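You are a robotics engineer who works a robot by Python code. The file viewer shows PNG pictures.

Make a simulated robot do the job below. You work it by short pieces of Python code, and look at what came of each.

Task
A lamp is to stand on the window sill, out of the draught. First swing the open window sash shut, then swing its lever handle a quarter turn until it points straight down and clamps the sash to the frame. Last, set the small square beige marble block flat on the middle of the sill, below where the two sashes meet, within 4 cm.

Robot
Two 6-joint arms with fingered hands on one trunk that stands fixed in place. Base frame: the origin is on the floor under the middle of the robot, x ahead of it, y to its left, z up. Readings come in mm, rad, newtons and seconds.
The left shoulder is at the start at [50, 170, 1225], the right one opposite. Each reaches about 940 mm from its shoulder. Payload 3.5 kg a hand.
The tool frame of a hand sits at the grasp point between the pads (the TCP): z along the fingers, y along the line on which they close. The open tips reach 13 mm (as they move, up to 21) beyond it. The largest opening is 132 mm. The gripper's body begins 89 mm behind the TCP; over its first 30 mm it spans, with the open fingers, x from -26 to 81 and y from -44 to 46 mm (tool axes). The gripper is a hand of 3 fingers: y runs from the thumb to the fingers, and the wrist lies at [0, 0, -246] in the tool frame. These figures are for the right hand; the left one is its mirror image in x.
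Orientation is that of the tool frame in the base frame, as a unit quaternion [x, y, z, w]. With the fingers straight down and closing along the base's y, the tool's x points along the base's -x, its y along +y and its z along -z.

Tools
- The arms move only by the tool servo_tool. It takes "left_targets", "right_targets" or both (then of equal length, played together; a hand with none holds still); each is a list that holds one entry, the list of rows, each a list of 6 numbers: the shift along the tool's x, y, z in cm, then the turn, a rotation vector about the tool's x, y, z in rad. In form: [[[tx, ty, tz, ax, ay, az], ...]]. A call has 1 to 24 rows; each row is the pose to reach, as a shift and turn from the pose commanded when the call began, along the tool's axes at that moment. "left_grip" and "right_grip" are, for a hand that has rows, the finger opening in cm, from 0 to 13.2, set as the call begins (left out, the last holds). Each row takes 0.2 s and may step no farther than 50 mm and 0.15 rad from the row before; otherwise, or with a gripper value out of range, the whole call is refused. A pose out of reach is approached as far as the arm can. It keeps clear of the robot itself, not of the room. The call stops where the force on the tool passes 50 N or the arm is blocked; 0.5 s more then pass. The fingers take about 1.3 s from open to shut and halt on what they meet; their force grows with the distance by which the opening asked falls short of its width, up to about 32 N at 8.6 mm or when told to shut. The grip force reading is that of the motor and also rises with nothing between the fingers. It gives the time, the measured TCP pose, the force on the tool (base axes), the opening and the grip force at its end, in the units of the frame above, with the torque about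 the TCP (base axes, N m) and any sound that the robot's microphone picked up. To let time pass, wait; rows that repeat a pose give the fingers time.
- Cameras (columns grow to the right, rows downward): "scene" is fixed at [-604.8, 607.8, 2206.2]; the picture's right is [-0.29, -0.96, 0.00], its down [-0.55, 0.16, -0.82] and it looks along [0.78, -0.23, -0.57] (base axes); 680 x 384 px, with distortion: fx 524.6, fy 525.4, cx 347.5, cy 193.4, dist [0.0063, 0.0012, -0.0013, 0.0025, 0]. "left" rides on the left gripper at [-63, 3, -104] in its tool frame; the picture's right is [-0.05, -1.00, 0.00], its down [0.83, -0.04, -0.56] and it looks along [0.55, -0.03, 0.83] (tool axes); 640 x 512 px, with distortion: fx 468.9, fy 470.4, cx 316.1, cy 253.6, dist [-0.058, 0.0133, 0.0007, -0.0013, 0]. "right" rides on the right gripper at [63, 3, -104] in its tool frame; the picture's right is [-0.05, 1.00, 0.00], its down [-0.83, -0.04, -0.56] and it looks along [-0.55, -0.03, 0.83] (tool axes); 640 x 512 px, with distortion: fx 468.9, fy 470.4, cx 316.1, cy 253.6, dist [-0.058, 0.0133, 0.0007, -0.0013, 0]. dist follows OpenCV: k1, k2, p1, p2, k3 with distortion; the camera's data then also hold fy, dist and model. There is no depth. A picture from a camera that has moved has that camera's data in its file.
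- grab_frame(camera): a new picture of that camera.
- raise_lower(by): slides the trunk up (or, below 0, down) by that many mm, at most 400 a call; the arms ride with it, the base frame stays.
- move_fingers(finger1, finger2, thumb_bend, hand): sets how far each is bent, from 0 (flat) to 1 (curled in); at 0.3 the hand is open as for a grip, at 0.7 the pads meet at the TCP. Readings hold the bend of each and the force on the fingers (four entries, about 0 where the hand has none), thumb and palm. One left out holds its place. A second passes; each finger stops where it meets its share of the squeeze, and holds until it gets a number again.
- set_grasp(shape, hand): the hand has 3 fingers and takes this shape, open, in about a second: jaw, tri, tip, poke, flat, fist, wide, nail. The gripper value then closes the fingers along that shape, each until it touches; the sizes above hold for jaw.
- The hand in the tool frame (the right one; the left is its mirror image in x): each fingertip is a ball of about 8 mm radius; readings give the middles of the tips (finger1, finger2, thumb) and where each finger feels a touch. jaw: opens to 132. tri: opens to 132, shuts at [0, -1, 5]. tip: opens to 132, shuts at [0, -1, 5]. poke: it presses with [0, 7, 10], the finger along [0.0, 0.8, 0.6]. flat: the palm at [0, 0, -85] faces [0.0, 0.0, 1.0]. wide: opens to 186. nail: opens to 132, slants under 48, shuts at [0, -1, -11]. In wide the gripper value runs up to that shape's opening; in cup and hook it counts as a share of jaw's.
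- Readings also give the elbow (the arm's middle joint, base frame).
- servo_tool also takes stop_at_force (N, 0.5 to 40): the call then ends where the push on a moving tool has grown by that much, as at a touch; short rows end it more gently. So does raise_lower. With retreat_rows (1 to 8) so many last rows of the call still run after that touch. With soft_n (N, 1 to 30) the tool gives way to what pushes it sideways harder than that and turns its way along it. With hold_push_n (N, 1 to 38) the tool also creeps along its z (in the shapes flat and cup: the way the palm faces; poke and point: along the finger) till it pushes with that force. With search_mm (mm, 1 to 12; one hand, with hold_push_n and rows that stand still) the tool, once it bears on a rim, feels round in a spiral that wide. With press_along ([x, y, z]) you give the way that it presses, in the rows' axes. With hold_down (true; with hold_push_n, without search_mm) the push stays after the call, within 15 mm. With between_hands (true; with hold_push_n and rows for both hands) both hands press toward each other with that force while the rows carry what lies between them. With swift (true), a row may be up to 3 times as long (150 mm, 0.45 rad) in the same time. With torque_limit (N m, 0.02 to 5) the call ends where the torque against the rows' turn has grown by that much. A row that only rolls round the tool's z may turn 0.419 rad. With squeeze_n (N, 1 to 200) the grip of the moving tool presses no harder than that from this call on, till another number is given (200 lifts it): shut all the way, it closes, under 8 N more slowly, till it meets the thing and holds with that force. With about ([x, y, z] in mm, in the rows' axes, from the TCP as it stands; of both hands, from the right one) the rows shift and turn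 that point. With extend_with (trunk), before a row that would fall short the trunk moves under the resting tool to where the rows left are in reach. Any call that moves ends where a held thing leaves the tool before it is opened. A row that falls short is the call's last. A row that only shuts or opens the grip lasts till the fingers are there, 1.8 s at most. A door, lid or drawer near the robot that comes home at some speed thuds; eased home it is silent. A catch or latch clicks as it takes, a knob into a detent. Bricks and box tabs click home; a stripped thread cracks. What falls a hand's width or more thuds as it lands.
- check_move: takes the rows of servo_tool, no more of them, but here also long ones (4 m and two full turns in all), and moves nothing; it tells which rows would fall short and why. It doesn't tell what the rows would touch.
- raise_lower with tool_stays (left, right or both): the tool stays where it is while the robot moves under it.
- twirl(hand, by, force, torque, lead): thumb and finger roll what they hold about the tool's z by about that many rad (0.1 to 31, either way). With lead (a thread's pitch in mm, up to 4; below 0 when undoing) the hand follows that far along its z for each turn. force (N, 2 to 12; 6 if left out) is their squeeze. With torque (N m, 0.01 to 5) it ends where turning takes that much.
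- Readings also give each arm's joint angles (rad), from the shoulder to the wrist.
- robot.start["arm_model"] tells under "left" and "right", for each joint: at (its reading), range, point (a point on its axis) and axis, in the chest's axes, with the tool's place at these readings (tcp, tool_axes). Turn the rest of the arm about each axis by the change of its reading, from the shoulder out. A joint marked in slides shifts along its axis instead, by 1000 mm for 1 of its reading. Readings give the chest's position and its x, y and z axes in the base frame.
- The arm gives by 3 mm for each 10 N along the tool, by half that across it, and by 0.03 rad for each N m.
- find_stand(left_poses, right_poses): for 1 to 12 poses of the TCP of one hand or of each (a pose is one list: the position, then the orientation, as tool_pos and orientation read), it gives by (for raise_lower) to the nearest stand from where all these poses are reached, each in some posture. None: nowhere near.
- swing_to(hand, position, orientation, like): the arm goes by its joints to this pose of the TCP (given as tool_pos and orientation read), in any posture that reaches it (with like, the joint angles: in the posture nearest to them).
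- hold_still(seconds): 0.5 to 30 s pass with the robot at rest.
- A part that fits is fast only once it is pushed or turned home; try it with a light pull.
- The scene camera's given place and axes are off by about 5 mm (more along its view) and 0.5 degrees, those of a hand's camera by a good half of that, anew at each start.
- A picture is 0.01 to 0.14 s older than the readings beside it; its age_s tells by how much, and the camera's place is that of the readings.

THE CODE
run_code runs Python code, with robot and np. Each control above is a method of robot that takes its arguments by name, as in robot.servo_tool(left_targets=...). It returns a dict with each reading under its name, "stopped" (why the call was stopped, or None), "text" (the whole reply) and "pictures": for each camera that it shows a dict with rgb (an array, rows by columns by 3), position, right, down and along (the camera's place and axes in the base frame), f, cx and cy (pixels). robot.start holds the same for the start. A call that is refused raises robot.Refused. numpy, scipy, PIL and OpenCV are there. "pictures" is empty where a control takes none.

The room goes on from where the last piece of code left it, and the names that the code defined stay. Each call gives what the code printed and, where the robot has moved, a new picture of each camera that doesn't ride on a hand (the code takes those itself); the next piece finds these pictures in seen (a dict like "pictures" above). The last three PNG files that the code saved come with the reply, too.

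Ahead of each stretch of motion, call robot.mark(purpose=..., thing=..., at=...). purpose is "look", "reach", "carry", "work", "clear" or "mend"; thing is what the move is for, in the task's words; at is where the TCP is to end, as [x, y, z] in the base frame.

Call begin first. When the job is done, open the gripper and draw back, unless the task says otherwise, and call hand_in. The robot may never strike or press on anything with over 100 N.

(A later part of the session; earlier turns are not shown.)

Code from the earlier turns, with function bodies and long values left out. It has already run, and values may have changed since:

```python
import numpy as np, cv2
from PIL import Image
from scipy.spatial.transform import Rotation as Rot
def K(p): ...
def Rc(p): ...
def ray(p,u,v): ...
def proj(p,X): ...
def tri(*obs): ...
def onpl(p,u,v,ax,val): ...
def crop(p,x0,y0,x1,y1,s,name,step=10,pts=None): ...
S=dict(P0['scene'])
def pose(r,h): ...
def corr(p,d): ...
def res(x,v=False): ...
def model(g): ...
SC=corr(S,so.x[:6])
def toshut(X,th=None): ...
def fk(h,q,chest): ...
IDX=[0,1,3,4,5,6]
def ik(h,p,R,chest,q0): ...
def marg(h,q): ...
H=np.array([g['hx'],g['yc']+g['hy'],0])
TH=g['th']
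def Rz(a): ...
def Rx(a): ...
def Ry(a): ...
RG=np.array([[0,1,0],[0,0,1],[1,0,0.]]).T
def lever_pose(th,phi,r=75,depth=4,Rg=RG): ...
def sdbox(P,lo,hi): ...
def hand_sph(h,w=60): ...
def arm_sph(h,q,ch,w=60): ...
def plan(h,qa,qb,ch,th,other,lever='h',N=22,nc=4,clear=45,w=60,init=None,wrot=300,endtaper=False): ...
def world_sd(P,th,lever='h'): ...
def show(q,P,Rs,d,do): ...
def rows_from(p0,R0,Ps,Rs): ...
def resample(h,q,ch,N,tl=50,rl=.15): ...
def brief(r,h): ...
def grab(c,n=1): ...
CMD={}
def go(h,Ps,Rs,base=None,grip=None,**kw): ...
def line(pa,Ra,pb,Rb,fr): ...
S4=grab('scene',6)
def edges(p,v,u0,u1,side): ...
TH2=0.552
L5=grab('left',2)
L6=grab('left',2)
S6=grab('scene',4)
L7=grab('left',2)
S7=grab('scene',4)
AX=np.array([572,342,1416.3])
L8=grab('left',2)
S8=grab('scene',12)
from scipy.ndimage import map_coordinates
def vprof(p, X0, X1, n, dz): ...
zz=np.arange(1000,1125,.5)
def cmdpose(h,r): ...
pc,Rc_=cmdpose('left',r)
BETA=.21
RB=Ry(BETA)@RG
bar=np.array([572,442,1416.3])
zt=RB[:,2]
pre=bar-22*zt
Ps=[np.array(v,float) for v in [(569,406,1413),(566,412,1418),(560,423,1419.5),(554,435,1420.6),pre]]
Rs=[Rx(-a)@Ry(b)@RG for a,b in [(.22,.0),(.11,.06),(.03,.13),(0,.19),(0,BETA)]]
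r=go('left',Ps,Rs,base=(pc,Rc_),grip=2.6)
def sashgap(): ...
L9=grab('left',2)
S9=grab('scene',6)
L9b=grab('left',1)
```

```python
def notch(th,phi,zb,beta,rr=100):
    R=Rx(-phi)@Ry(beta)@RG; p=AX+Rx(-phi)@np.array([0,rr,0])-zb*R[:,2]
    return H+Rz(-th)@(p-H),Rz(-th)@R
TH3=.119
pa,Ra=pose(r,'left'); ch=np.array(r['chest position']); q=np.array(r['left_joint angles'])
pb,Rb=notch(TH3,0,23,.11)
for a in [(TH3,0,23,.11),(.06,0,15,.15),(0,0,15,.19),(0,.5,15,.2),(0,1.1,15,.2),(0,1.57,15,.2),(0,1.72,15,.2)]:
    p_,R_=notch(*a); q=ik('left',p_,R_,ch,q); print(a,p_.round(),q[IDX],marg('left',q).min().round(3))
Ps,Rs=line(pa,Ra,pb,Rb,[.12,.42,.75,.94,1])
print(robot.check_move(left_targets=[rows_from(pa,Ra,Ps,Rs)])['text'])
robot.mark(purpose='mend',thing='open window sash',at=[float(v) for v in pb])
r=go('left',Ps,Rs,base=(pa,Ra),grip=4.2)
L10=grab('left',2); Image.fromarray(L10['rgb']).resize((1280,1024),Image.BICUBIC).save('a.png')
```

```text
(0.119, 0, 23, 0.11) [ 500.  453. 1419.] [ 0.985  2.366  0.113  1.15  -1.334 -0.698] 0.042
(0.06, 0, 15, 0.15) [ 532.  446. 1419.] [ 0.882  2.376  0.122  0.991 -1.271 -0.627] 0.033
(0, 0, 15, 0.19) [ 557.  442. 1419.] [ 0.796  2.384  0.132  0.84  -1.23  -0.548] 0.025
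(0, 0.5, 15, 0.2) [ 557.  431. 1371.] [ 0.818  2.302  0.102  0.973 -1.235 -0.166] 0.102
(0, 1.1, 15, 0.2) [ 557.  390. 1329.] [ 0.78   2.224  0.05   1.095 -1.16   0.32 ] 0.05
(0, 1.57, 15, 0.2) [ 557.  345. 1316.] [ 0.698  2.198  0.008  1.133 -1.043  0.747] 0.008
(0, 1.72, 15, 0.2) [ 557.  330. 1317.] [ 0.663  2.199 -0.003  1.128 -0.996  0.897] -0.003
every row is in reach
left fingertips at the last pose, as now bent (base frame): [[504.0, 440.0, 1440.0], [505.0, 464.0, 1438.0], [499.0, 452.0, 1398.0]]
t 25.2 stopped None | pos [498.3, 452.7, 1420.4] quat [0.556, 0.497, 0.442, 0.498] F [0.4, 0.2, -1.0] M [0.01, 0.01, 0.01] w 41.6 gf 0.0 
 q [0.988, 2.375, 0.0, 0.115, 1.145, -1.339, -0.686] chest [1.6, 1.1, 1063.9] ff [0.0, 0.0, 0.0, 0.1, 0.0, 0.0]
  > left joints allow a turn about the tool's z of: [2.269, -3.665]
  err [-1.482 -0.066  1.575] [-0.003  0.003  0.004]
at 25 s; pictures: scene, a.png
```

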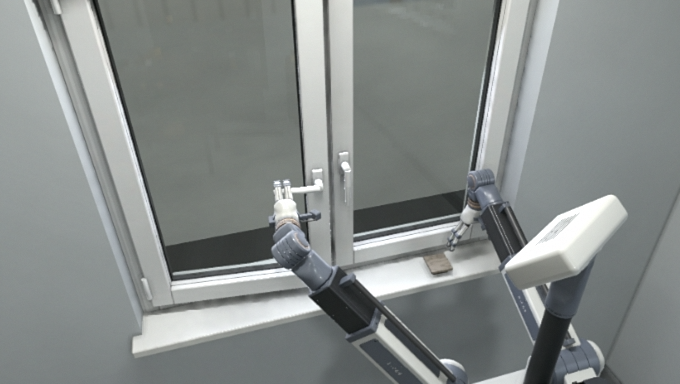

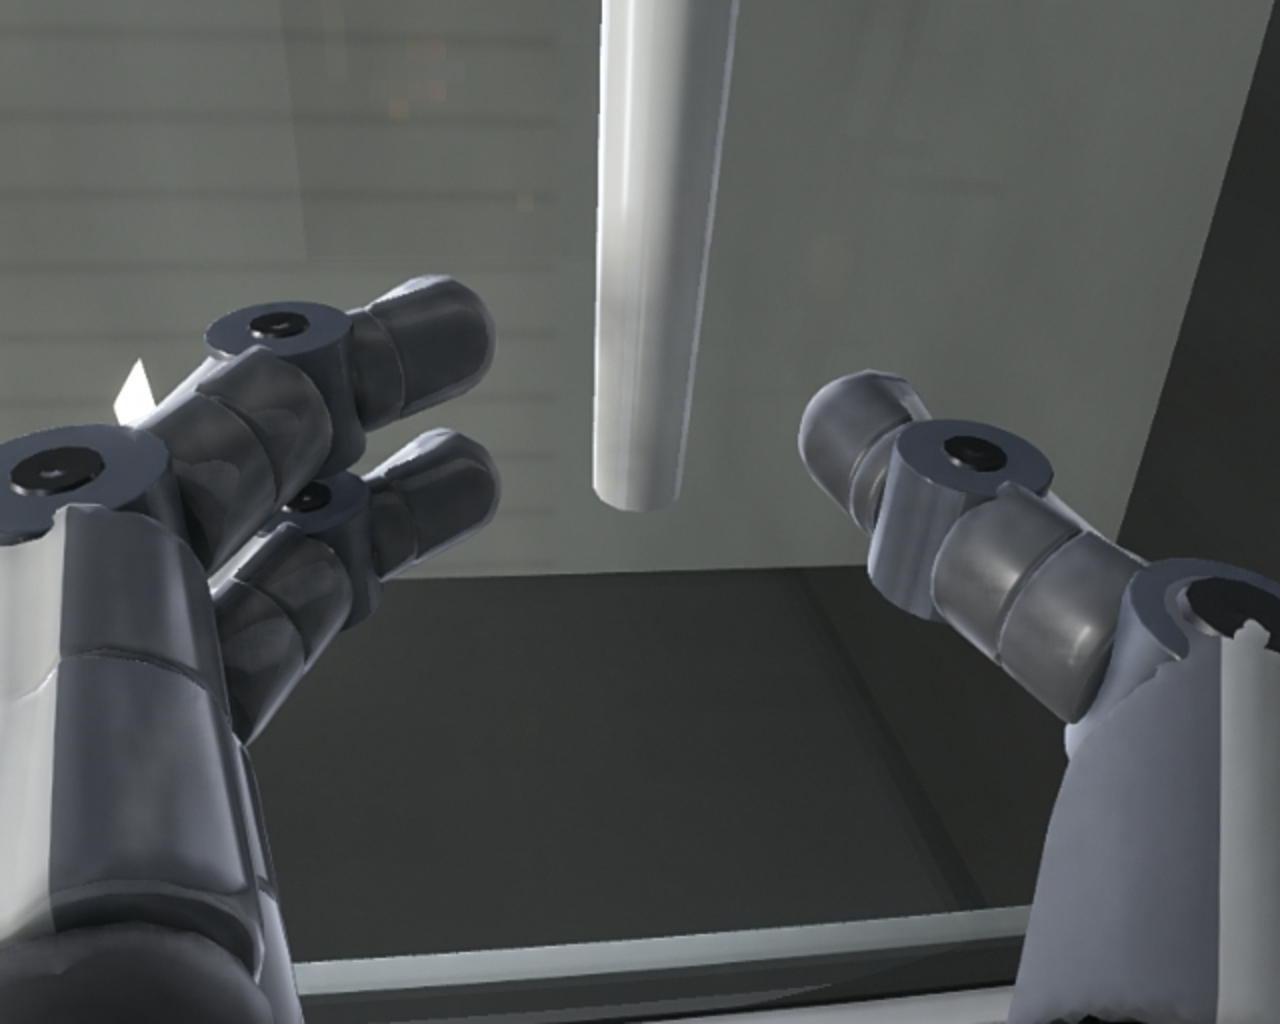

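```python
pa,Ra=CMD['left']
A=[(TH3,0,22.5,.11),(TH3,0,19,.115),(TH3,0,15,.12)]+[(t,0,15,.19-.07*t/TH3) for t in np.linspace(TH3,0,11)[1:]]
Ps=[notch(*a)[0] for a in A]; Rs=[notch(*a)[1] for a in A]
for k in (2.5,5,7.5,10): Ps.append(Ps[12]+[k,0,0]); Rs.append(Rs[12])
robot.mark(purpose='work',thing='open window sash',at=[560,442,1419])
r=go('left',Ps,Rs,grip=0.3,stop_at_force=20)
print(r['left_fingertips']); S11=sashgap()
L11=grab('left',2); Image.fromarray(L11['rgb']).resize((1280,1024),Image.BICUBIC).save('a.png')
crop(S11,260,140,360,215,12,'b.png',5)
```

```text
t 30.5 stopped None | pos [558.3, 441.0, 1422.4] quat [0.545, 0.547, 0.448, 0.451] F [-14.5, -1.0, 0.6] M [0.01, 0.04, -0.01] w 3.4 gf 0.0 
 q [0.791, 2.389, 0.0, 0.138, 0.834, -1.236, -0.539] chest [-2.0, 0.8, 1062.5] ff [2.3, 3.0, 0.1, 0.0, 9.5, 0.1]
  > left joints allow a turn about the tool's z of: [2.443, -3.491]
  err [-8.97  -1.     3.267] [-0.005  0.003 -0.001]
[[-12.2, 9.9, 5.4], [12.1, 8.4, 5.4], [-0.4, -11.1, 3.9]]
rail offsets [np.float64(-0.12), np.float64(0.19), np.float64(0.17), np.float64(0.37), np.float64(0.87), np.float64(0.9)]
at 30 s; pictures: scene, a.png, b.png
```

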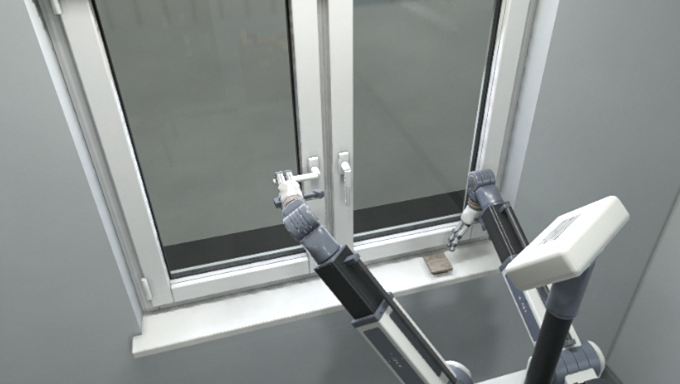

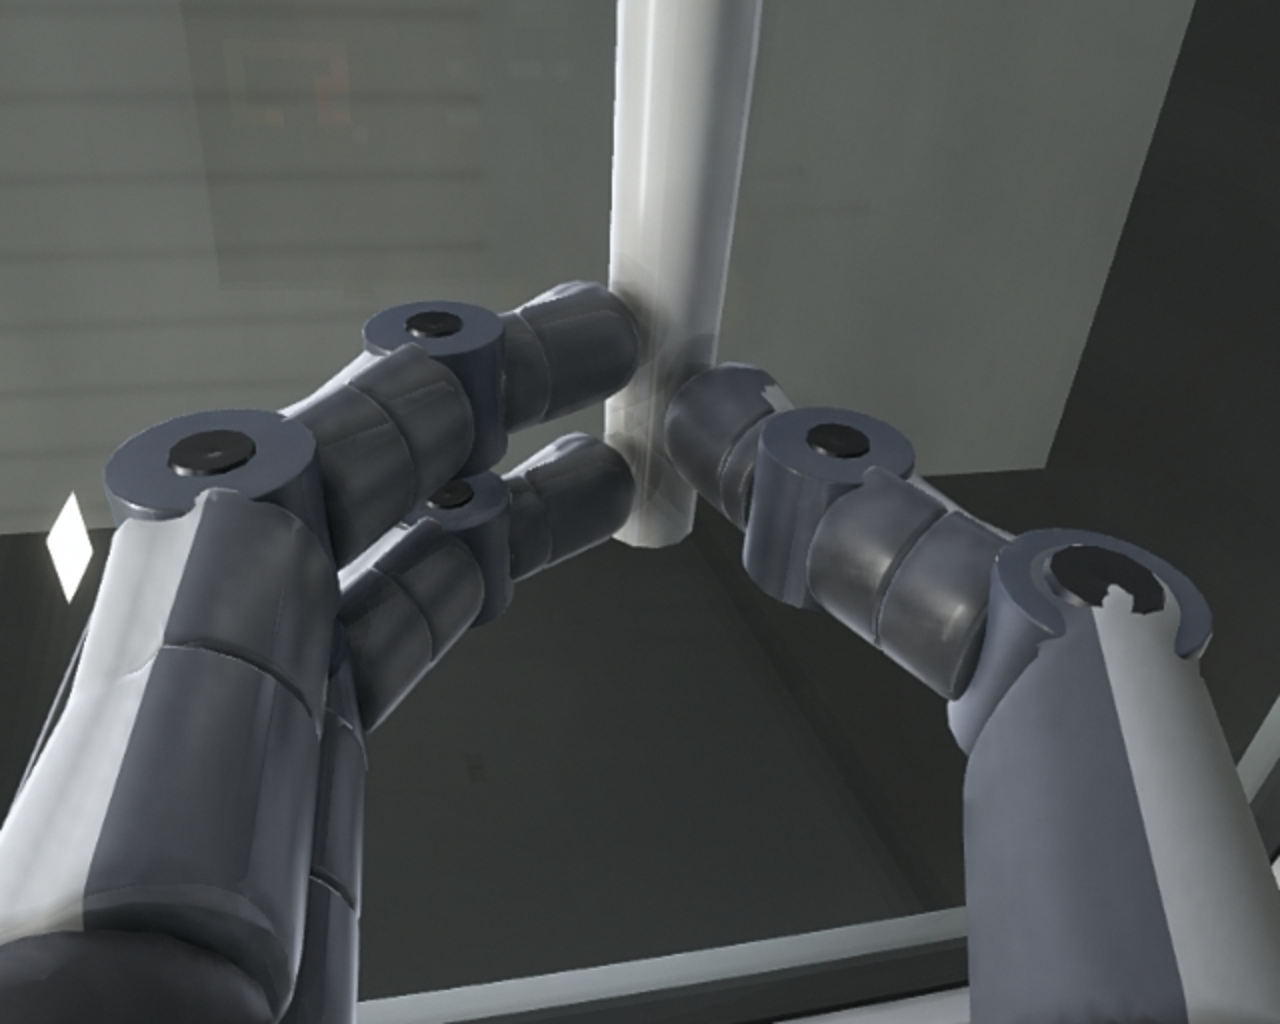

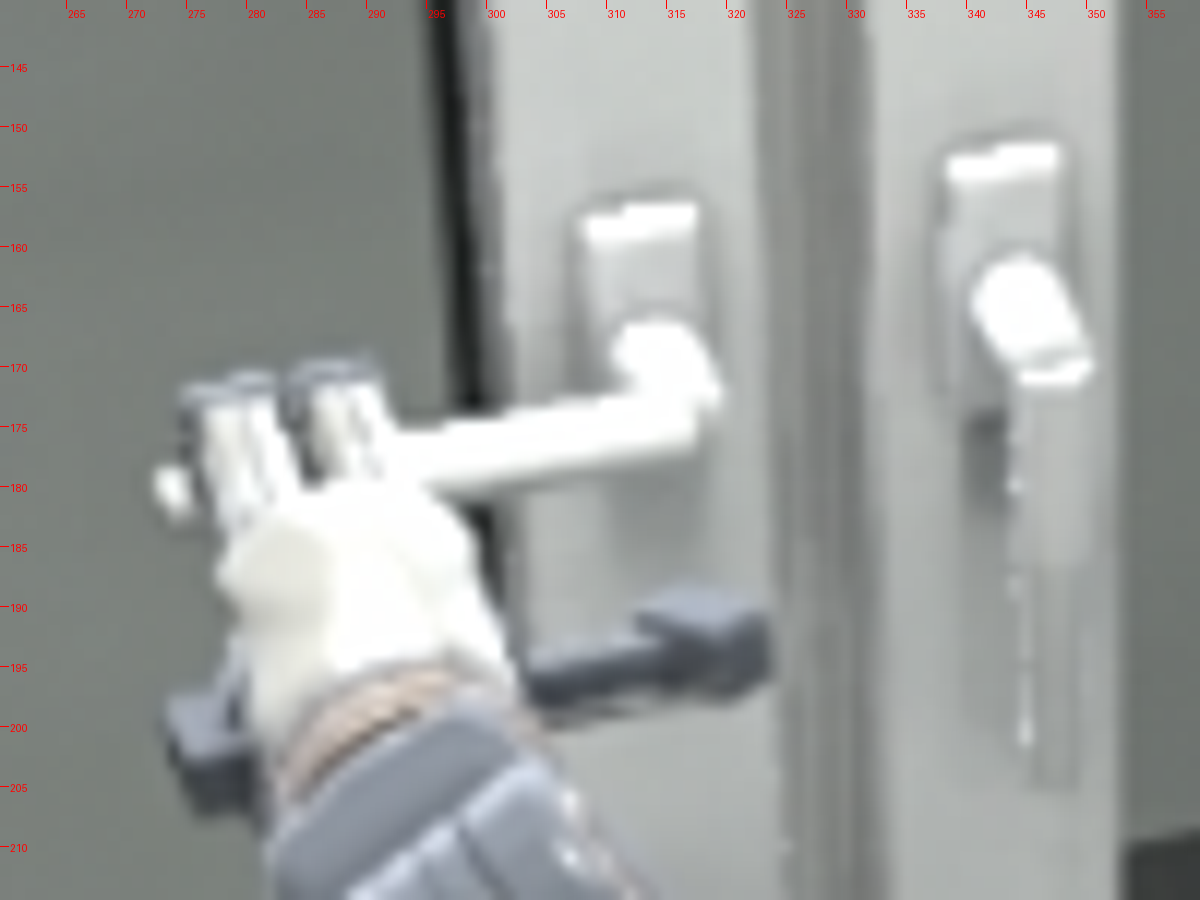

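```python
pa,Ra=CMD['left']
def turn_pose(phi,roll,beta,x,rr=100,zb=15):
    R=Rx(-roll)@Ry(beta)@RG; p=AX+Rx(-phi)@np.array([0,rr,0])-zb*R[:,2]; p[0]=x; return p,R
n=16; w=np.ones(n); w[0]=.5; w[-1]=.6; ph=np.cumsum(w)/w.sum()*np.pi/2
T_=[turn_pose(f,f-min(.07,.5*f),.19+.06*f/1.57,pa[0]) for f in ph]
Ps=[t[0] for t in T_];Rs=[t[1] for t in T_]
print(robot.check_move(left_targets=[rows_from(pa,Ra,Ps,Rs)])['text'])
robot.mark(purpose='work',thing='lever handle',at=[558.,346.,1316.])
r=go('left',Ps,Rs,hold_push_n=20,stop_at_force=26)
p,R=pose(r,'left'); print(r['left_fingertips'],np.degrees(np.arctan2(AX[2]-p[2],p[1]-AX[1])))
L12=grab('left',2); Image.fromarray(L12['rgb']).resize((1280,1024),Image.BICUBIC).save('a.png')
S12=grab('scene',4); crop(S12,260,140,360,235,10,'b.png',5)
```

```text
every row is in reach
left fingertips at the last pose, as now bent (base frame): [[572.0, 353.0, 1331.0], [572.0, 354.0, 1307.0], [566.0, 334.0, 1317.0]]
t 32.1 stopped stopped in row 4 (left hand): the force on the tool changed by as much as was asked; the commanded pose now lies on the row's line, as far along as the tool got | pos [556.9, 438.8, 1415.6] quat [0.505, 0.569, 0.423, 0.492] F [-6.8, 0.9, 12.0] M [0.08, -0.19, 0.08] w 6.7 gf 5.2 
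 q [0.803, 2.372, 0.0, 0.126, 0.881, -1.206, -0.442] chest [-0.8, -1.0, 1061.6] ff [5.1, 9.6, 0.1, 0.0, 0.0, 0.0]
  > left joints allow a turn about the tool's z of: [2.443, -3.316]
  > stopped in row 4 (left hand): the force on the tool changed by as much as was asked; the commanded pose now lies on the row's line, as far along as the tool got
  err [-10.37   93.098  99.04 ] [ 1.367 -0.063  0.076]
[[-11.6, 13.0, 5.5], [11.5, 15.6, 6.0], [-0.7, -6.9, 1.3]] 0.41432176211024374
at 32 s; pictures: scene, a.png, b.png
```

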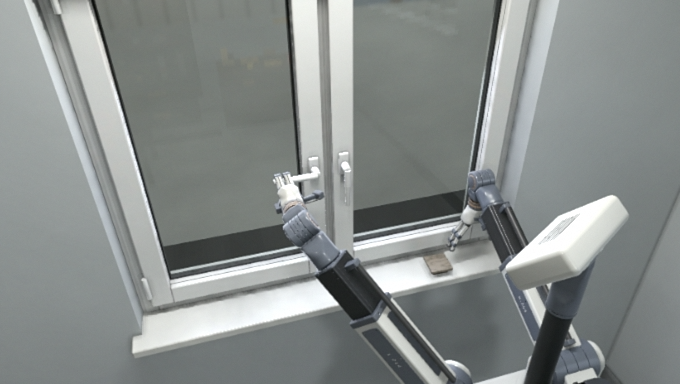

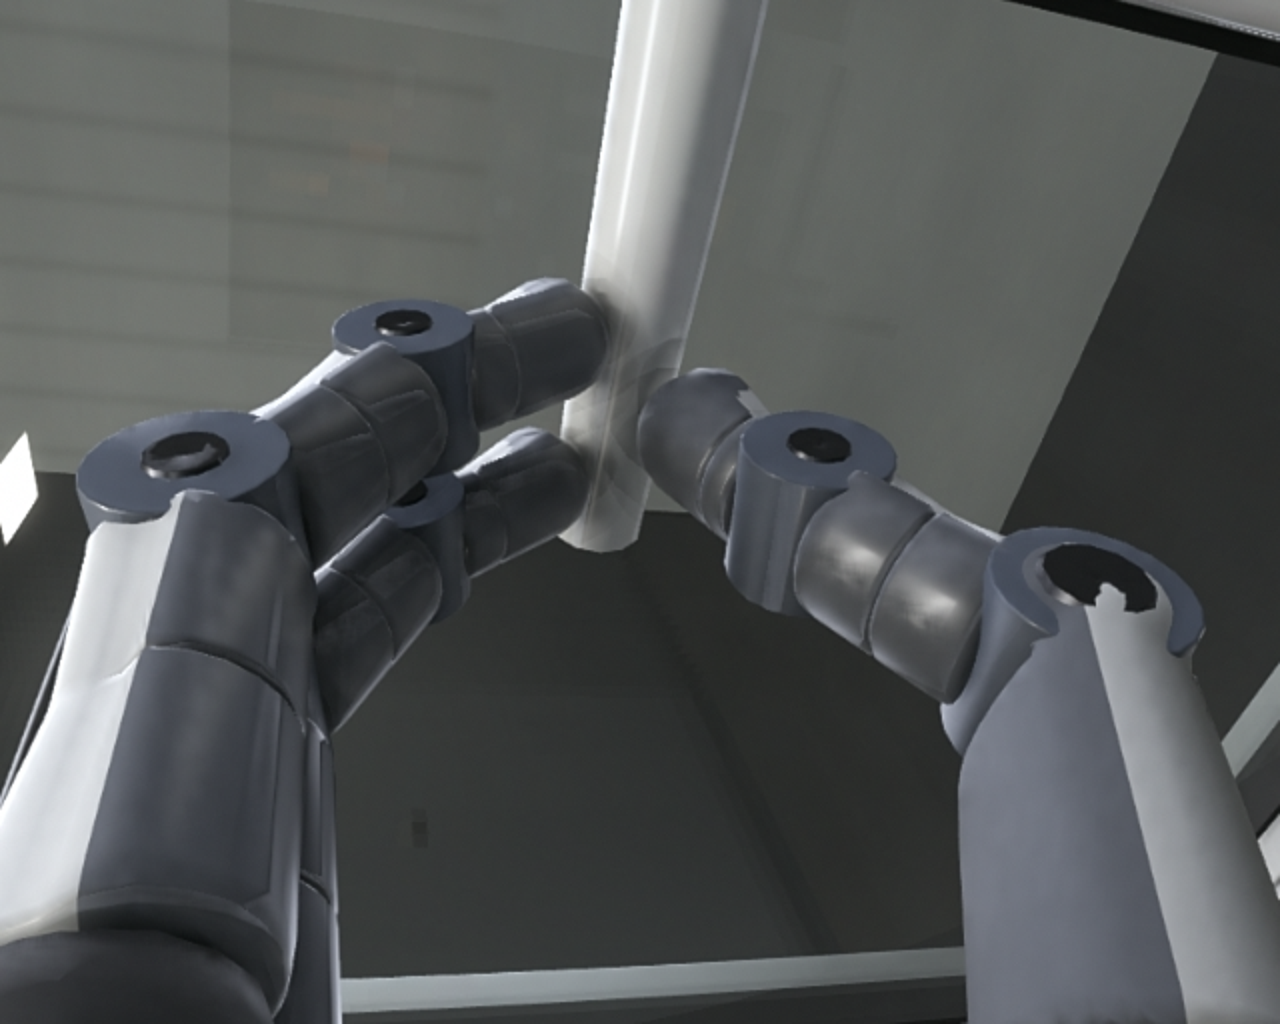

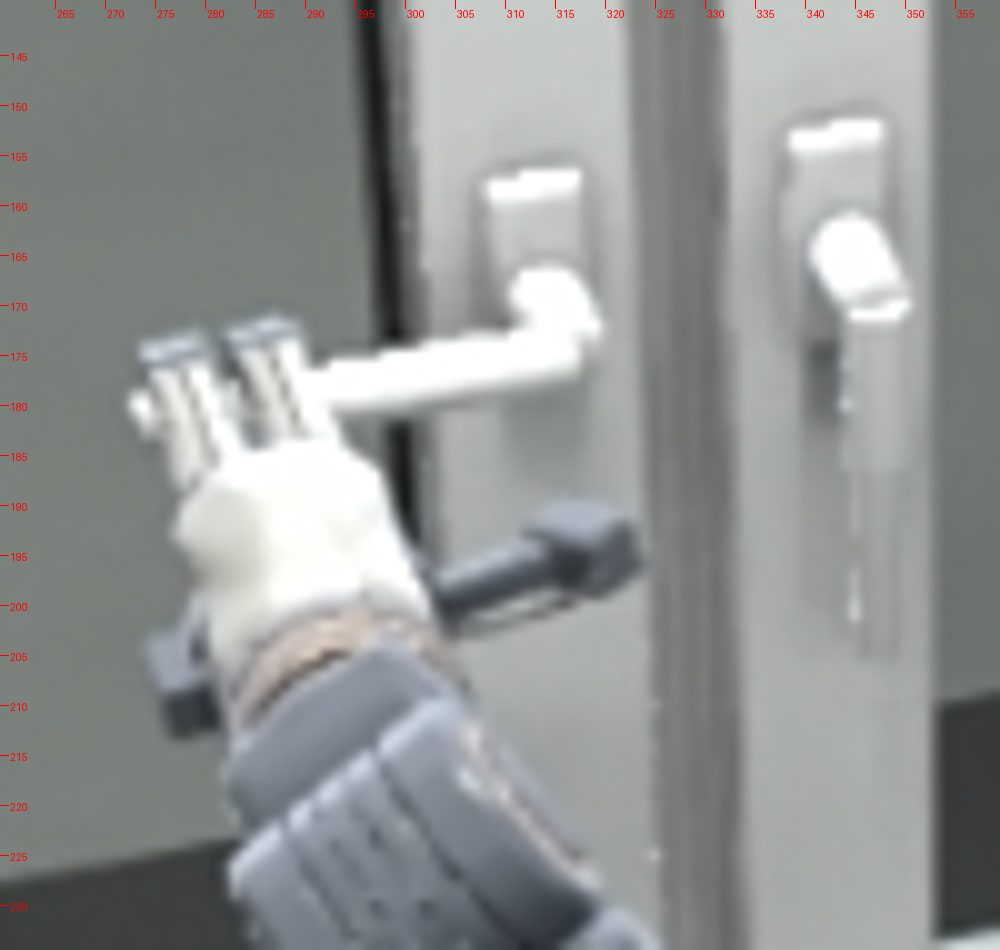

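```python
print(r['text'])
S12=grab('scene',10)
def prof(p,th,x,ys,zs):
    img=p['rgb'].astype(float).mean(2); out=[]
    for z in zs:
        X=np.c_[np.full(len(ys),x),ys,np.full(len(ys),z)]; X=(X-H)@Rz(-th).T+H
        uv=proj(SC,X); out.append(map_coordinates(img,[uv[:,1],uv[:,0]],order=3).mean())
    return np.array(out)
def cen(pr,zs):
    w=np.maximum(pr-(pr.max()*.5+np.median(pr)*.5),0); return round(float((w*zs).sum()/w.sum()),2)
zl=np.arange(1385,1450,.25); zr=np.arange(1432,1480,.25)
for nm,Sx,th in [('S0',S,TH),('S4',S4,TH2),('S6',S6,.015),('S7',S7,0),('S8',S8,0),('S9',S9,TH3),('S11',S11,0),('S12',S12,0)]:
    print(nm,'rose',cen(prof(Sx,th,611,np.linspace(333,351,15),zr),zr),'fixed rose',cen(prof(Sx,0,611,np.linspace(246,264,15),zr),zr),
      'bar',[cen(prof(Sx,th,572,np.linspace(a,a+12,10),zl),zl) for a in (360,375,400,435,450)])
for nm,pc,uv,th in [('L5',L5,(305,331),TH2),('L6',L6,(309,341),.015),('L7',L7,(314,371),0),('L8',L8,(252,369),0),('L10',L10,(318,253),TH3),('L11',L11,(325,271),0),('L12',L12,(300,273),0)]:
    o,d=ray(pc,*uv); o=toshut(o,th); d=Rz(th)@d; print(nm,(o+d*(463-o[1])/d[1]).round(1))
```

```text
time: 32.1
left_tool_pos: [556.9, 438.8, 1415.6]
left_orientation: [0.505, 0.569, 0.423, 0.492]
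left_wrist_force: [-6.8, 0.9, 12.0]
left_moment: [0.08, -0.19, 0.08]
left_width: 6.7
left_grasp_force: 5.2
left_shape: jaw
left_bend: [0.66, 0.65, 0.69]
left_finger forces: [5.1, 9.6, 0.1, 0.0, 0.0, 0.0]
left_fingertips: [[-11.6, 13.0, 5.5], [11.5, 15.6, 6.0], [-0.7, -6.9, 1.3]]
left_touch: [[-11.7, 9.1, 10.2], [11.7, 12.0, 9.7], -]
left_joint angles: [0.803, 2.372, 0.0, 0.126, 0.881, -1.206, -0.442]
left_elbow: [266.0, 395.3, 1384.4]
right_tool_pos: [560.8, -170.8, 1058.7]
right_orientation: [0.001, 1.0, -0.001, 0.0]
right_wrist_force: [0.4, 0.4, 0.1]
right_moment: [-0.02, -0.01, 0.01]
right_width: 131.9
right_grasp_force: 0.1
right_shape: jaw
right_bend: [0.3, 0.3, 0.3]
right_finger forces: [0.0, 0.0, 0.0, 0.1, 0.0, 0.0]
right_fingertips: [[12.4, 73.9, 5.0], [-12.3, 73.5, 4.8], [-0.2, -75.0, 3.9]]
right_joint angles: [0.0, 2.014, 0.0, 0.147, 0.0, -2.014, -1.571]
right_elbow: [472.3, -168.3, 1262.5]
left joints allow a turn about the tool's z of: [2.443, -3.316]
trunk travel left (down, up): [-548.0, 162.0]
chest position: [-0.8, -1.0, 1061.6]
chest axes: [[1.0, -0.0003, 0.001], [0.0003, 1.0, 0.0001], [-0.001, -0.0001, 1.0]]
stopped in row 4 (left hand): the force on the tool changed by as much as was asked; the commanded pose now lies on the row's line, as far along as the tool got
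S0 rose 1446.62 fixed rose 1448.26 bar [1419.14, 1418.6, 1419.07, 1420.18, 1420.66]
S4 rose 1444.77 fixed rose 1447.84 bar [1417.76, 1420.59, 1413.11, 1422.77, 1420.9]
S6 rose 1445.55 fixed rose 1447.6 bar [1418.38, 1392.57, 1393.11, 1419.05, 1419.26]
S7 rose 1447.36 fixed rose 1447.6 bar [1419.83, 1386.85, 1410.97, 1419.99, 1420.56]
S8 rose 1446.42 fixed rose 1447.56 bar [1418.54, 1418.38, 1389.18, 1419.86, 1419.75]
S9 rose 1446.09 fixed rose 1448.0 bar [1419.51, 1418.44, 1425.19, 1439.17, 1421.98]
S11 rose 1447.12 fixed rose 1447.47 bar [1419.55, 1419.26, 1420.54, 1421.31, 1423.16]
S12 rose 1447.32 fixed rose 1447.55 bar [1418.98, 1419.02, 1407.07, 1395.22, 1422.18]
L5 [ 570.2  463.  1415.6]
L6 [ 568.2  463.  1416.5]
L7 [ 571.7  463.  1416.1]
L8 [ 569.7  463.  1415.2]
L10 [ 569.3  463.  1415.8]
L11 [ 569.7  463.  1416.2]
L12 [ 570.4  463.  1415. ]
at 32 s; pictures: none, as the robot has not moved
```

```python
pc,Rc_=cmdpose('left',r); print(pc,Rot.from_matrix(Rc_@RG.T).as_rotvec(),pose(r,'left')[0])
ch=np.array(r['chest position']); q0=np.array(r['left_joint angles'])
for beta in (.35,.45,.55):
    p_,R_=notch(0,0,15,beta,103)
    print(beta,p_,robot.check_move(left_targets=[rows_from(pc,Rc_,[p_],[R_])])['text'])
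for dz in (60,90):
    q=q0
    for a in [(0,0,15,.55),(0,.5,15,.55),(0,1.1,15,.55),(0,1.57,15,.55),(0,1.72,15,.55),(0,1.57,60,.55)]:
        p_,R_=notch(*a,103); q=ik('left',p_,R_,ch+[0,0,dz],q); print(dz,a,p_.round(),q[IDX],marg('left',q).min().round(3))
```

```text
[ 561.532  440.377 1409.984] [-0.137  0.176 -0.009] [ 556.9  438.8 1415.6]
0.35 [ 557.909  445.    1421.443] left hand would fall short: row 1 (row 1: joint 2 at its end (1 is at the shoulder); short by 3.0 mm and 0.035 rad; the last pose is in reach with the trunk moved by 50.0 mm; with extend_with the robot looks for a place from which the rows are in reach)
left fingertips at the last pose, as now bent (base frame): [[567.0, 433.0, 1431.0], [568.0, 457.0, 1434.0], [557.0, 445.0, 1414.0]]
0.45 [ 558.493  445.    1422.824] left hand would fall short: row 1 (row 1: joint 2 at its end (1 is at the shoulder); short by 7.0 mm and 0.122 rad; the last pose is in reach with the trunk moved by 50.0 mm; with extend_with the robot looks for a place from which the rows are in reach)
left fingertips at the last pose, as now bent (base frame): [[569.0, 433.0, 1432.0], [570.0, 457.0, 1434.0], [557.0, 445.0, 1415.0]]
0.55 [ 559.212  445.    1424.14 ] left hand would fall short: row 1 (row 1: joint 2 at its end (1 is at the shoulder); short by 9.0 mm and 0.227 rad; the last pose is in reach with the trunk moved by 50.0 mm; with extend_with the robot looks for a place from which the rows are in reach)
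left fingertips at the last pose, as now bent (base frame): [[571.0, 433.0, 1432.0], [572.0, 457.0, 1434.0], [557.0, 445.0, 1417.0]]
60 (0, 0, 15, 0.55) [ 559.  445. 1424.] [ 0.741  2.382  0.174  0.614 -1.517 -0.485] 0.027
60 (0, 0.5, 15, 0.55) [ 559.  436. 1374.] [ 0.829  2.255  0.156  0.923 -1.558 -0.199] 0.123
60 (0, 1.1, 15, 0.55) [ 559.  396. 1328.] [ 0.848  2.096  0.106  1.251 -1.504  0.154] 0.106
60 (0, 1.57, 15, 0.55) [ 559.  350. 1313.] [ 0.799  1.986  0.052  1.479 -1.369  0.425] 0.052
60 (0, 1.72, 15, 0.55) [ 559.  334. 1313.] [ 0.771  1.958  0.034  1.546 -1.306  0.509] 0.034
60 (0, 1.57, 60, 0.55) [ 521.  373. 1313.] [ 0.903  1.993  0.045  1.521 -1.464  0.425] 0.045
90 (0, 0, 15, 0.55) [ 559.  445. 1424.] [ 0.742  2.346  0.152  0.616 -1.488 -0.505] 0.063
90 (0, 0.5, 15, 0.55) [ 559.  436. 1374.] [ 0.829  2.213  0.137  0.924 -1.533 -0.233] 0.137
90 (0, 1.1, 15, 0.55) [ 559.  396. 1328.] [ 0.848  2.045  0.092  1.255 -1.488  0.105] 0.092
90 (0, 1.57, 15, 0.55) [ 559.  350. 1313.] [ 0.799  1.927  0.041  1.491 -1.364  0.364] 0.041
90 (0, 1.72, 15, 0.55) [ 559.  334. 1313.] [ 0.771  1.895  0.023  1.563 -1.305  0.444] 0.023
90 (0, 1.57, 60, 0.55) [ 521.  373. 1313.] [ 0.903  1.933  0.034  1.528 -1.461  0.364] 0.034
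at 32 s; pictures: scene
```

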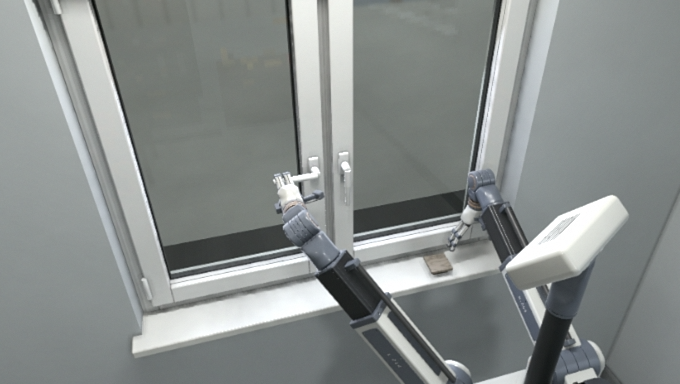

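```python
robot.mark(purpose='mend',thing='lever handle',at=[560.,445.,1424.])
r=robot.raise_lower(by=70,tool_stays='left'); brief(r,'left'); print(r['right_tool_pos'])
pc,Rc_=cmdpose('left',r); print(pc,Rot.from_matrix(Rc_@RG.T).as_rotvec())
L13=grab('left',2); Image.fromarray(L13['rgb']).resize((1280,1024),Image.BICUBIC).save('a.png')
```

```text
t 33.8 stopped None | pos [556.6, 438.9, 1415.7] quat [0.505, 0.57, 0.422, 0.492] F [-7.0, 1.5, 14.9] M [0.07, -0.2, 0.06] w 6.5 gf 5.5 
 q [0.803, 2.271, 0.0, 0.077, 0.915, -1.145, -0.525] chest [0.2, -0.3, 1133.3] ff [5.2, 9.9, 0.0, 0.0, 0.1, 0.0]
[560.7, -170.3, 1127.5]
[ 561.532  440.377 1409.984] [-0.137  0.176 -0.009]
at 34 s; pictures: scene, a.png
```

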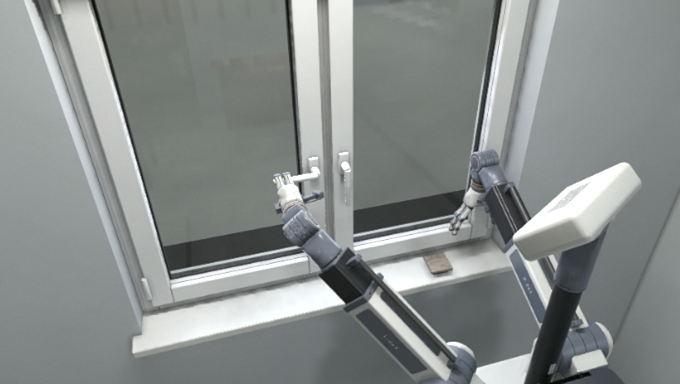

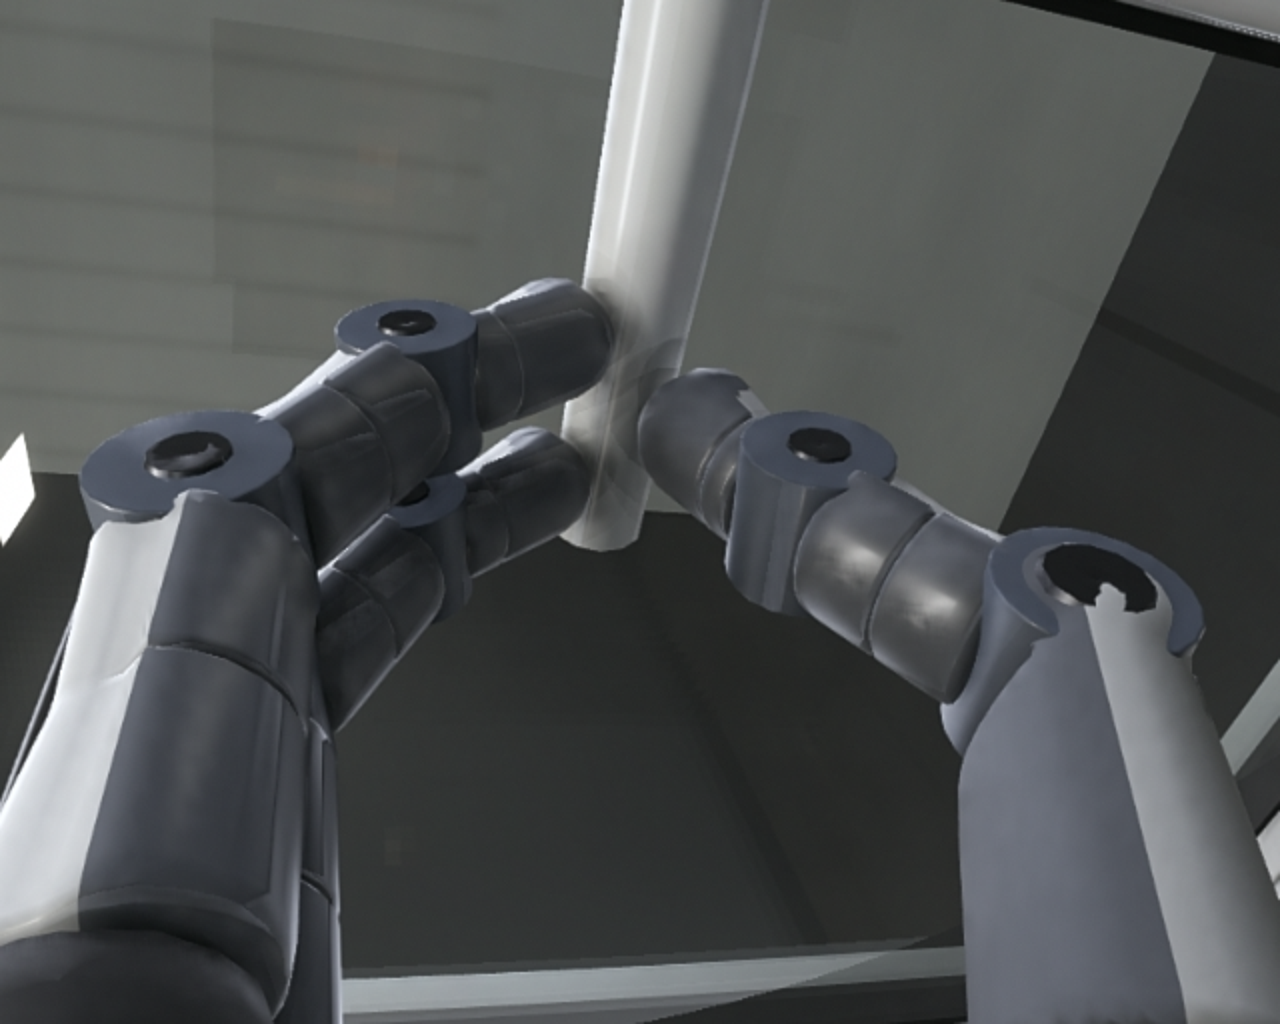

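```python
Rb=Ry(.55)@RG
pb=np.array([570.5,442,1414.5])
Ps,Rs=line(pc,Rc_,pb,Rb,[.15,.4,.65,.88,1])
r=go('left',Ps,Rs,base=(pc,Rc_))
print(r['left_fingertips'],r.get('left_touch'))
L14=grab('left',2); Image.fromarray(L14['rgb']).resize((1280,1024),Image.BICUBIC).save('a.png')
S14=grab('scene',8)
print('rose',cen(prof(S14,0,611,np.linspace(333,351,15),zr),zr),'fixed rose',cen(prof(S14,0,611,np.linspace(246,264,15),zr),zr))
```

```text
t 34.5 stopped stopped in row 2 (left hand): the held thing left the tool; the commanded pose is now the measured one | pos [556.7, 440.1, 1418.4] quat [0.504, 0.567, 0.426, 0.493] F [-2.4, 0.0, 7.4] M [0.07, -0.12, 0.02] w 5.6 gf 5.2 
 q [0.805, 2.274, 0.0, 0.077, 0.92, -1.141, -0.527] chest [-1.0, -0.9, 1134.1] ff [3.2, 5.6, 0.0, 0.1, 1.0, 0.0]
  > left joints allow a turn about the tool's z of: [2.443, -3.491]
  > stopped in row 2 (left hand): the held thing left the tool; the commanded pose is now the measured one
  err [-13.8  -1.9   3.9] [-0.127 -0.397  0.032]
[[-12.3, 10.8, 5.6], [11.4, 14.6, 5.7], [-0.7, -6.9, 1.3]] [[-9.7, 6.5, 10.9], [13.1, 9.2, 11.3], [-1.3, -2.7, 9.0]]
rose 1447.33 fixed rose 1447.55
at 34 s; pictures: scene, a.png
```

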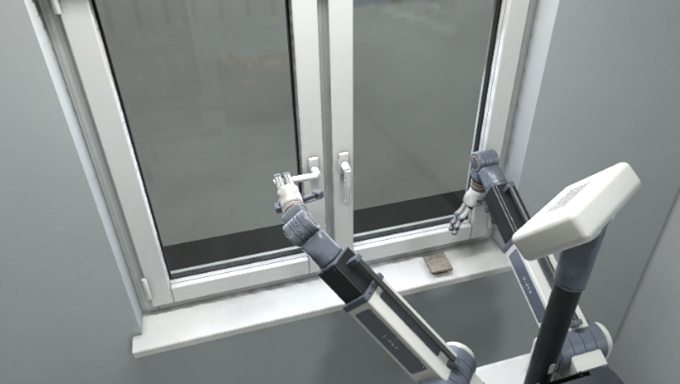

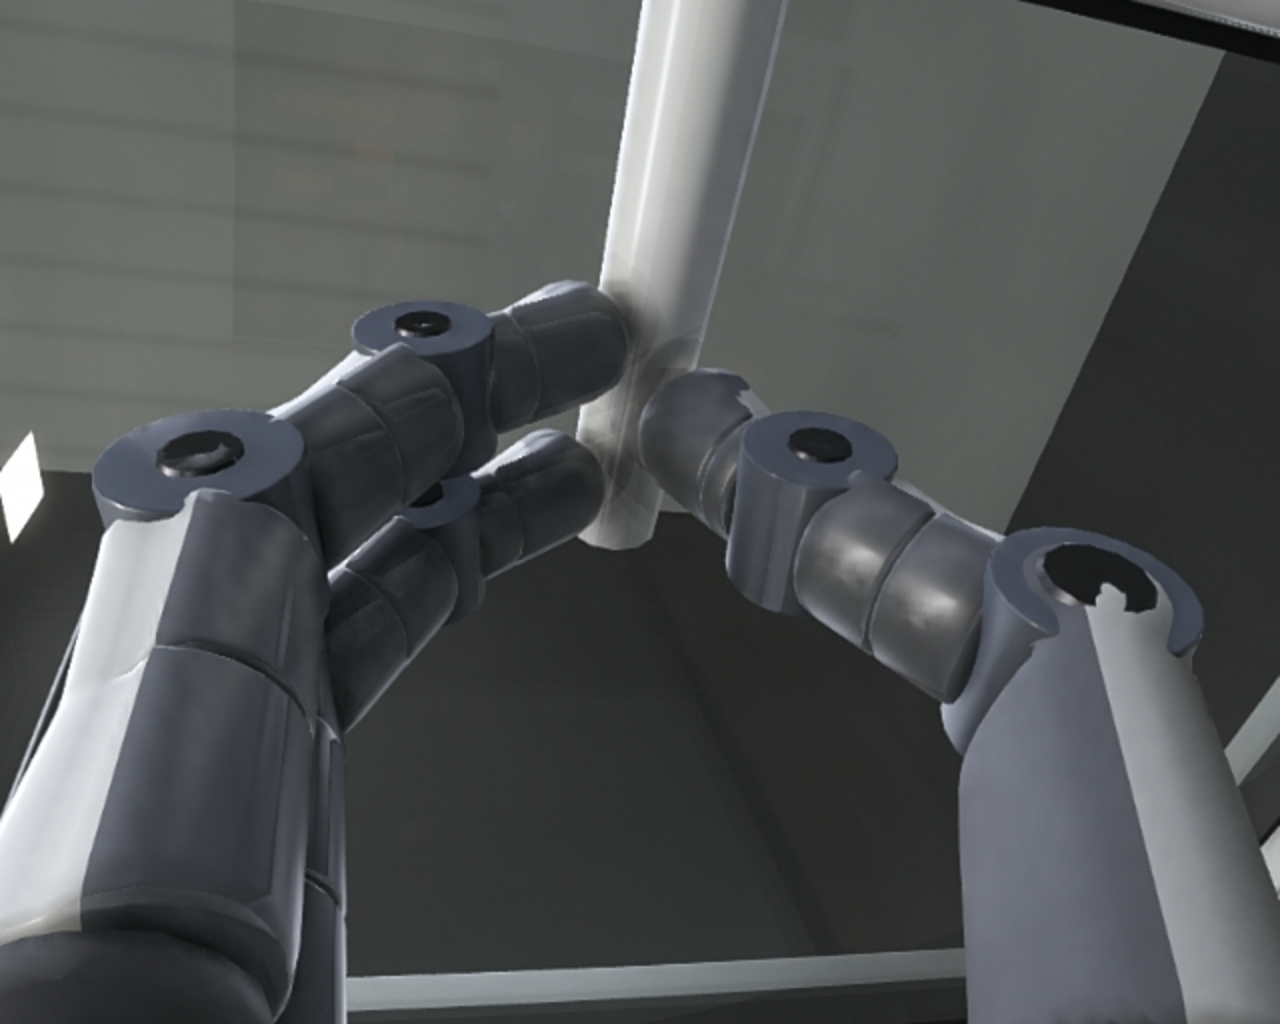

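```python
pc,Rc_=cmdpose('left',r); print(pc)
Ps,Rs=line(pc,Rc_,pb,Rb,[.18,.43,.68,.9,1]); Ps=line(pc,Rc_,pb,Rb,[.35,.6,.8,.93,1])[0]
r=go('left',Ps,Rs,base=(pc,Rc_))
print(r['left_fingertips'],r.get('left_touch'))
L14=grab('left',2); Image.fromarray(L14['rgb']).resize((1280,1024),Image.BICUBIC).save('a.png')
S14=grab('scene',8)
print('rose',cen(prof(S14,0,611,np.linspace(333,351,15),zr),zr),'fixed rose',cen(prof(S14,0,611,np.linspace(246,264,15),zr),zr))
```

```text
[ 558.531  441.111 1414.566]
t 36.1 stopped None | pos [560.2, 440.2, 1422.8] quat [0.614, 0.615, 0.351, 0.35] F [-12.9, -0.7, 17.4] M [-0.01, -0.21, 0.01] w 7.5 gf 5.0 
 q [0.731, 2.367, 0.0, 0.159, 0.613, -1.489, -0.487] chest [-1.8, -0.6, 1133.9] ff [11.8, 8.8, 0.0, 0.0, 5.7, 0.0]
  > left joints allow a turn about the tool's z of: [2.443, -3.491]
  err [-10.3  -1.8   8.3] [ 0.001 -0.016  0.002]
[[-12.3, 10.8, 5.6], [12.0, 10.7, 4.8], [0.0, -9.8, 3.3]] [[-11.0, 7.6, 8.5], [13.5, 8.3, 9.7], [-0.5, -5.3, 8.2]]
rose 1447.4 fixed rose 1447.66
at 36 s; pictures: scene, a.png
```

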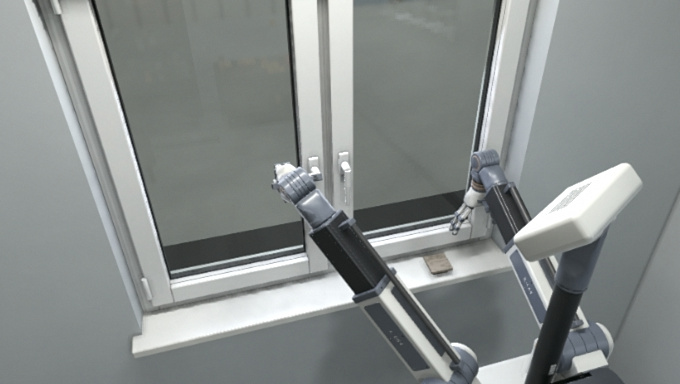

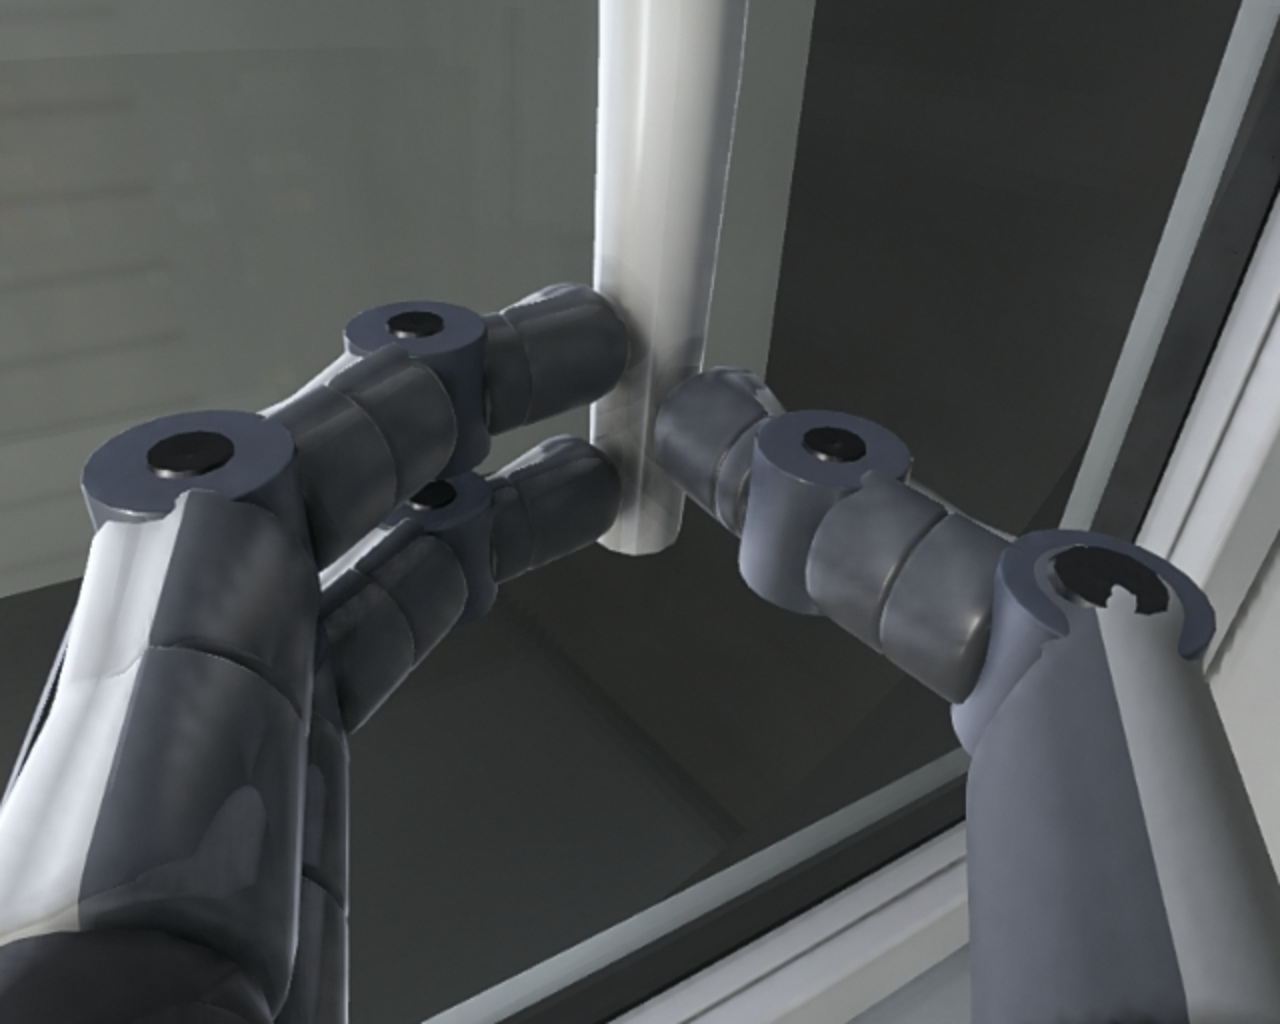

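```python
pa,Ra=CMD['left']
robot.mark(purpose='work',thing='lever handle',at=[558.,350.,1315.])
Ps=[pa+[k,0,-k*.25] for k in (3,6,9,11)]; Rs=[Ra]*4
r=go('left',Ps,Rs)
print(r['left_fingertips'],r.get('left_touch'))
L15=grab('left',2); Image.fromarray(L15['rgb']).resize((1280,1024),Image.BICUBIC).save('a.png')
S15=grab('scene',8)
print('rose',cen(prof(S15,0,611,np.linspace(333,351,15),zr),zr),'fixed rose',cen(prof(S15,0,611,np.linspace(246,264,15),zr),zr))
```

```text
t 37.1 stopped None | pos [562.3, 440.0, 1423.5] quat [0.614, 0.615, 0.35, 0.349] F [-32.5, -0.7, 22.1] M [-0.03, -0.1, -0.02] w 10.1 gf 5.4 
 q [0.719, 2.361, 0.0, 0.162, 0.6, -1.482, -0.483] chest [-6.0, 0.2, 1134.6] ff [13.6, 10.7, 0.1, 0.1, 19.0, 0.0]
  > left joints allow a turn about the tool's z of: [2.443, -3.491]
  err [-19.2   -2.    11.75] [ 0.001 -0.013  0.002]
[[-12.2, 10.4, 4.0], [11.9, 10.6, 4.2], [0.4, -10.8, 3.0]] [[-11.4, 6.0, 6.7], [12.5, 5.7, 7.8], [0.2, -7.5, 6.7]]
rose 1447.4 fixed rose 1447.7
at 37 s; pictures: scene, a.png
```

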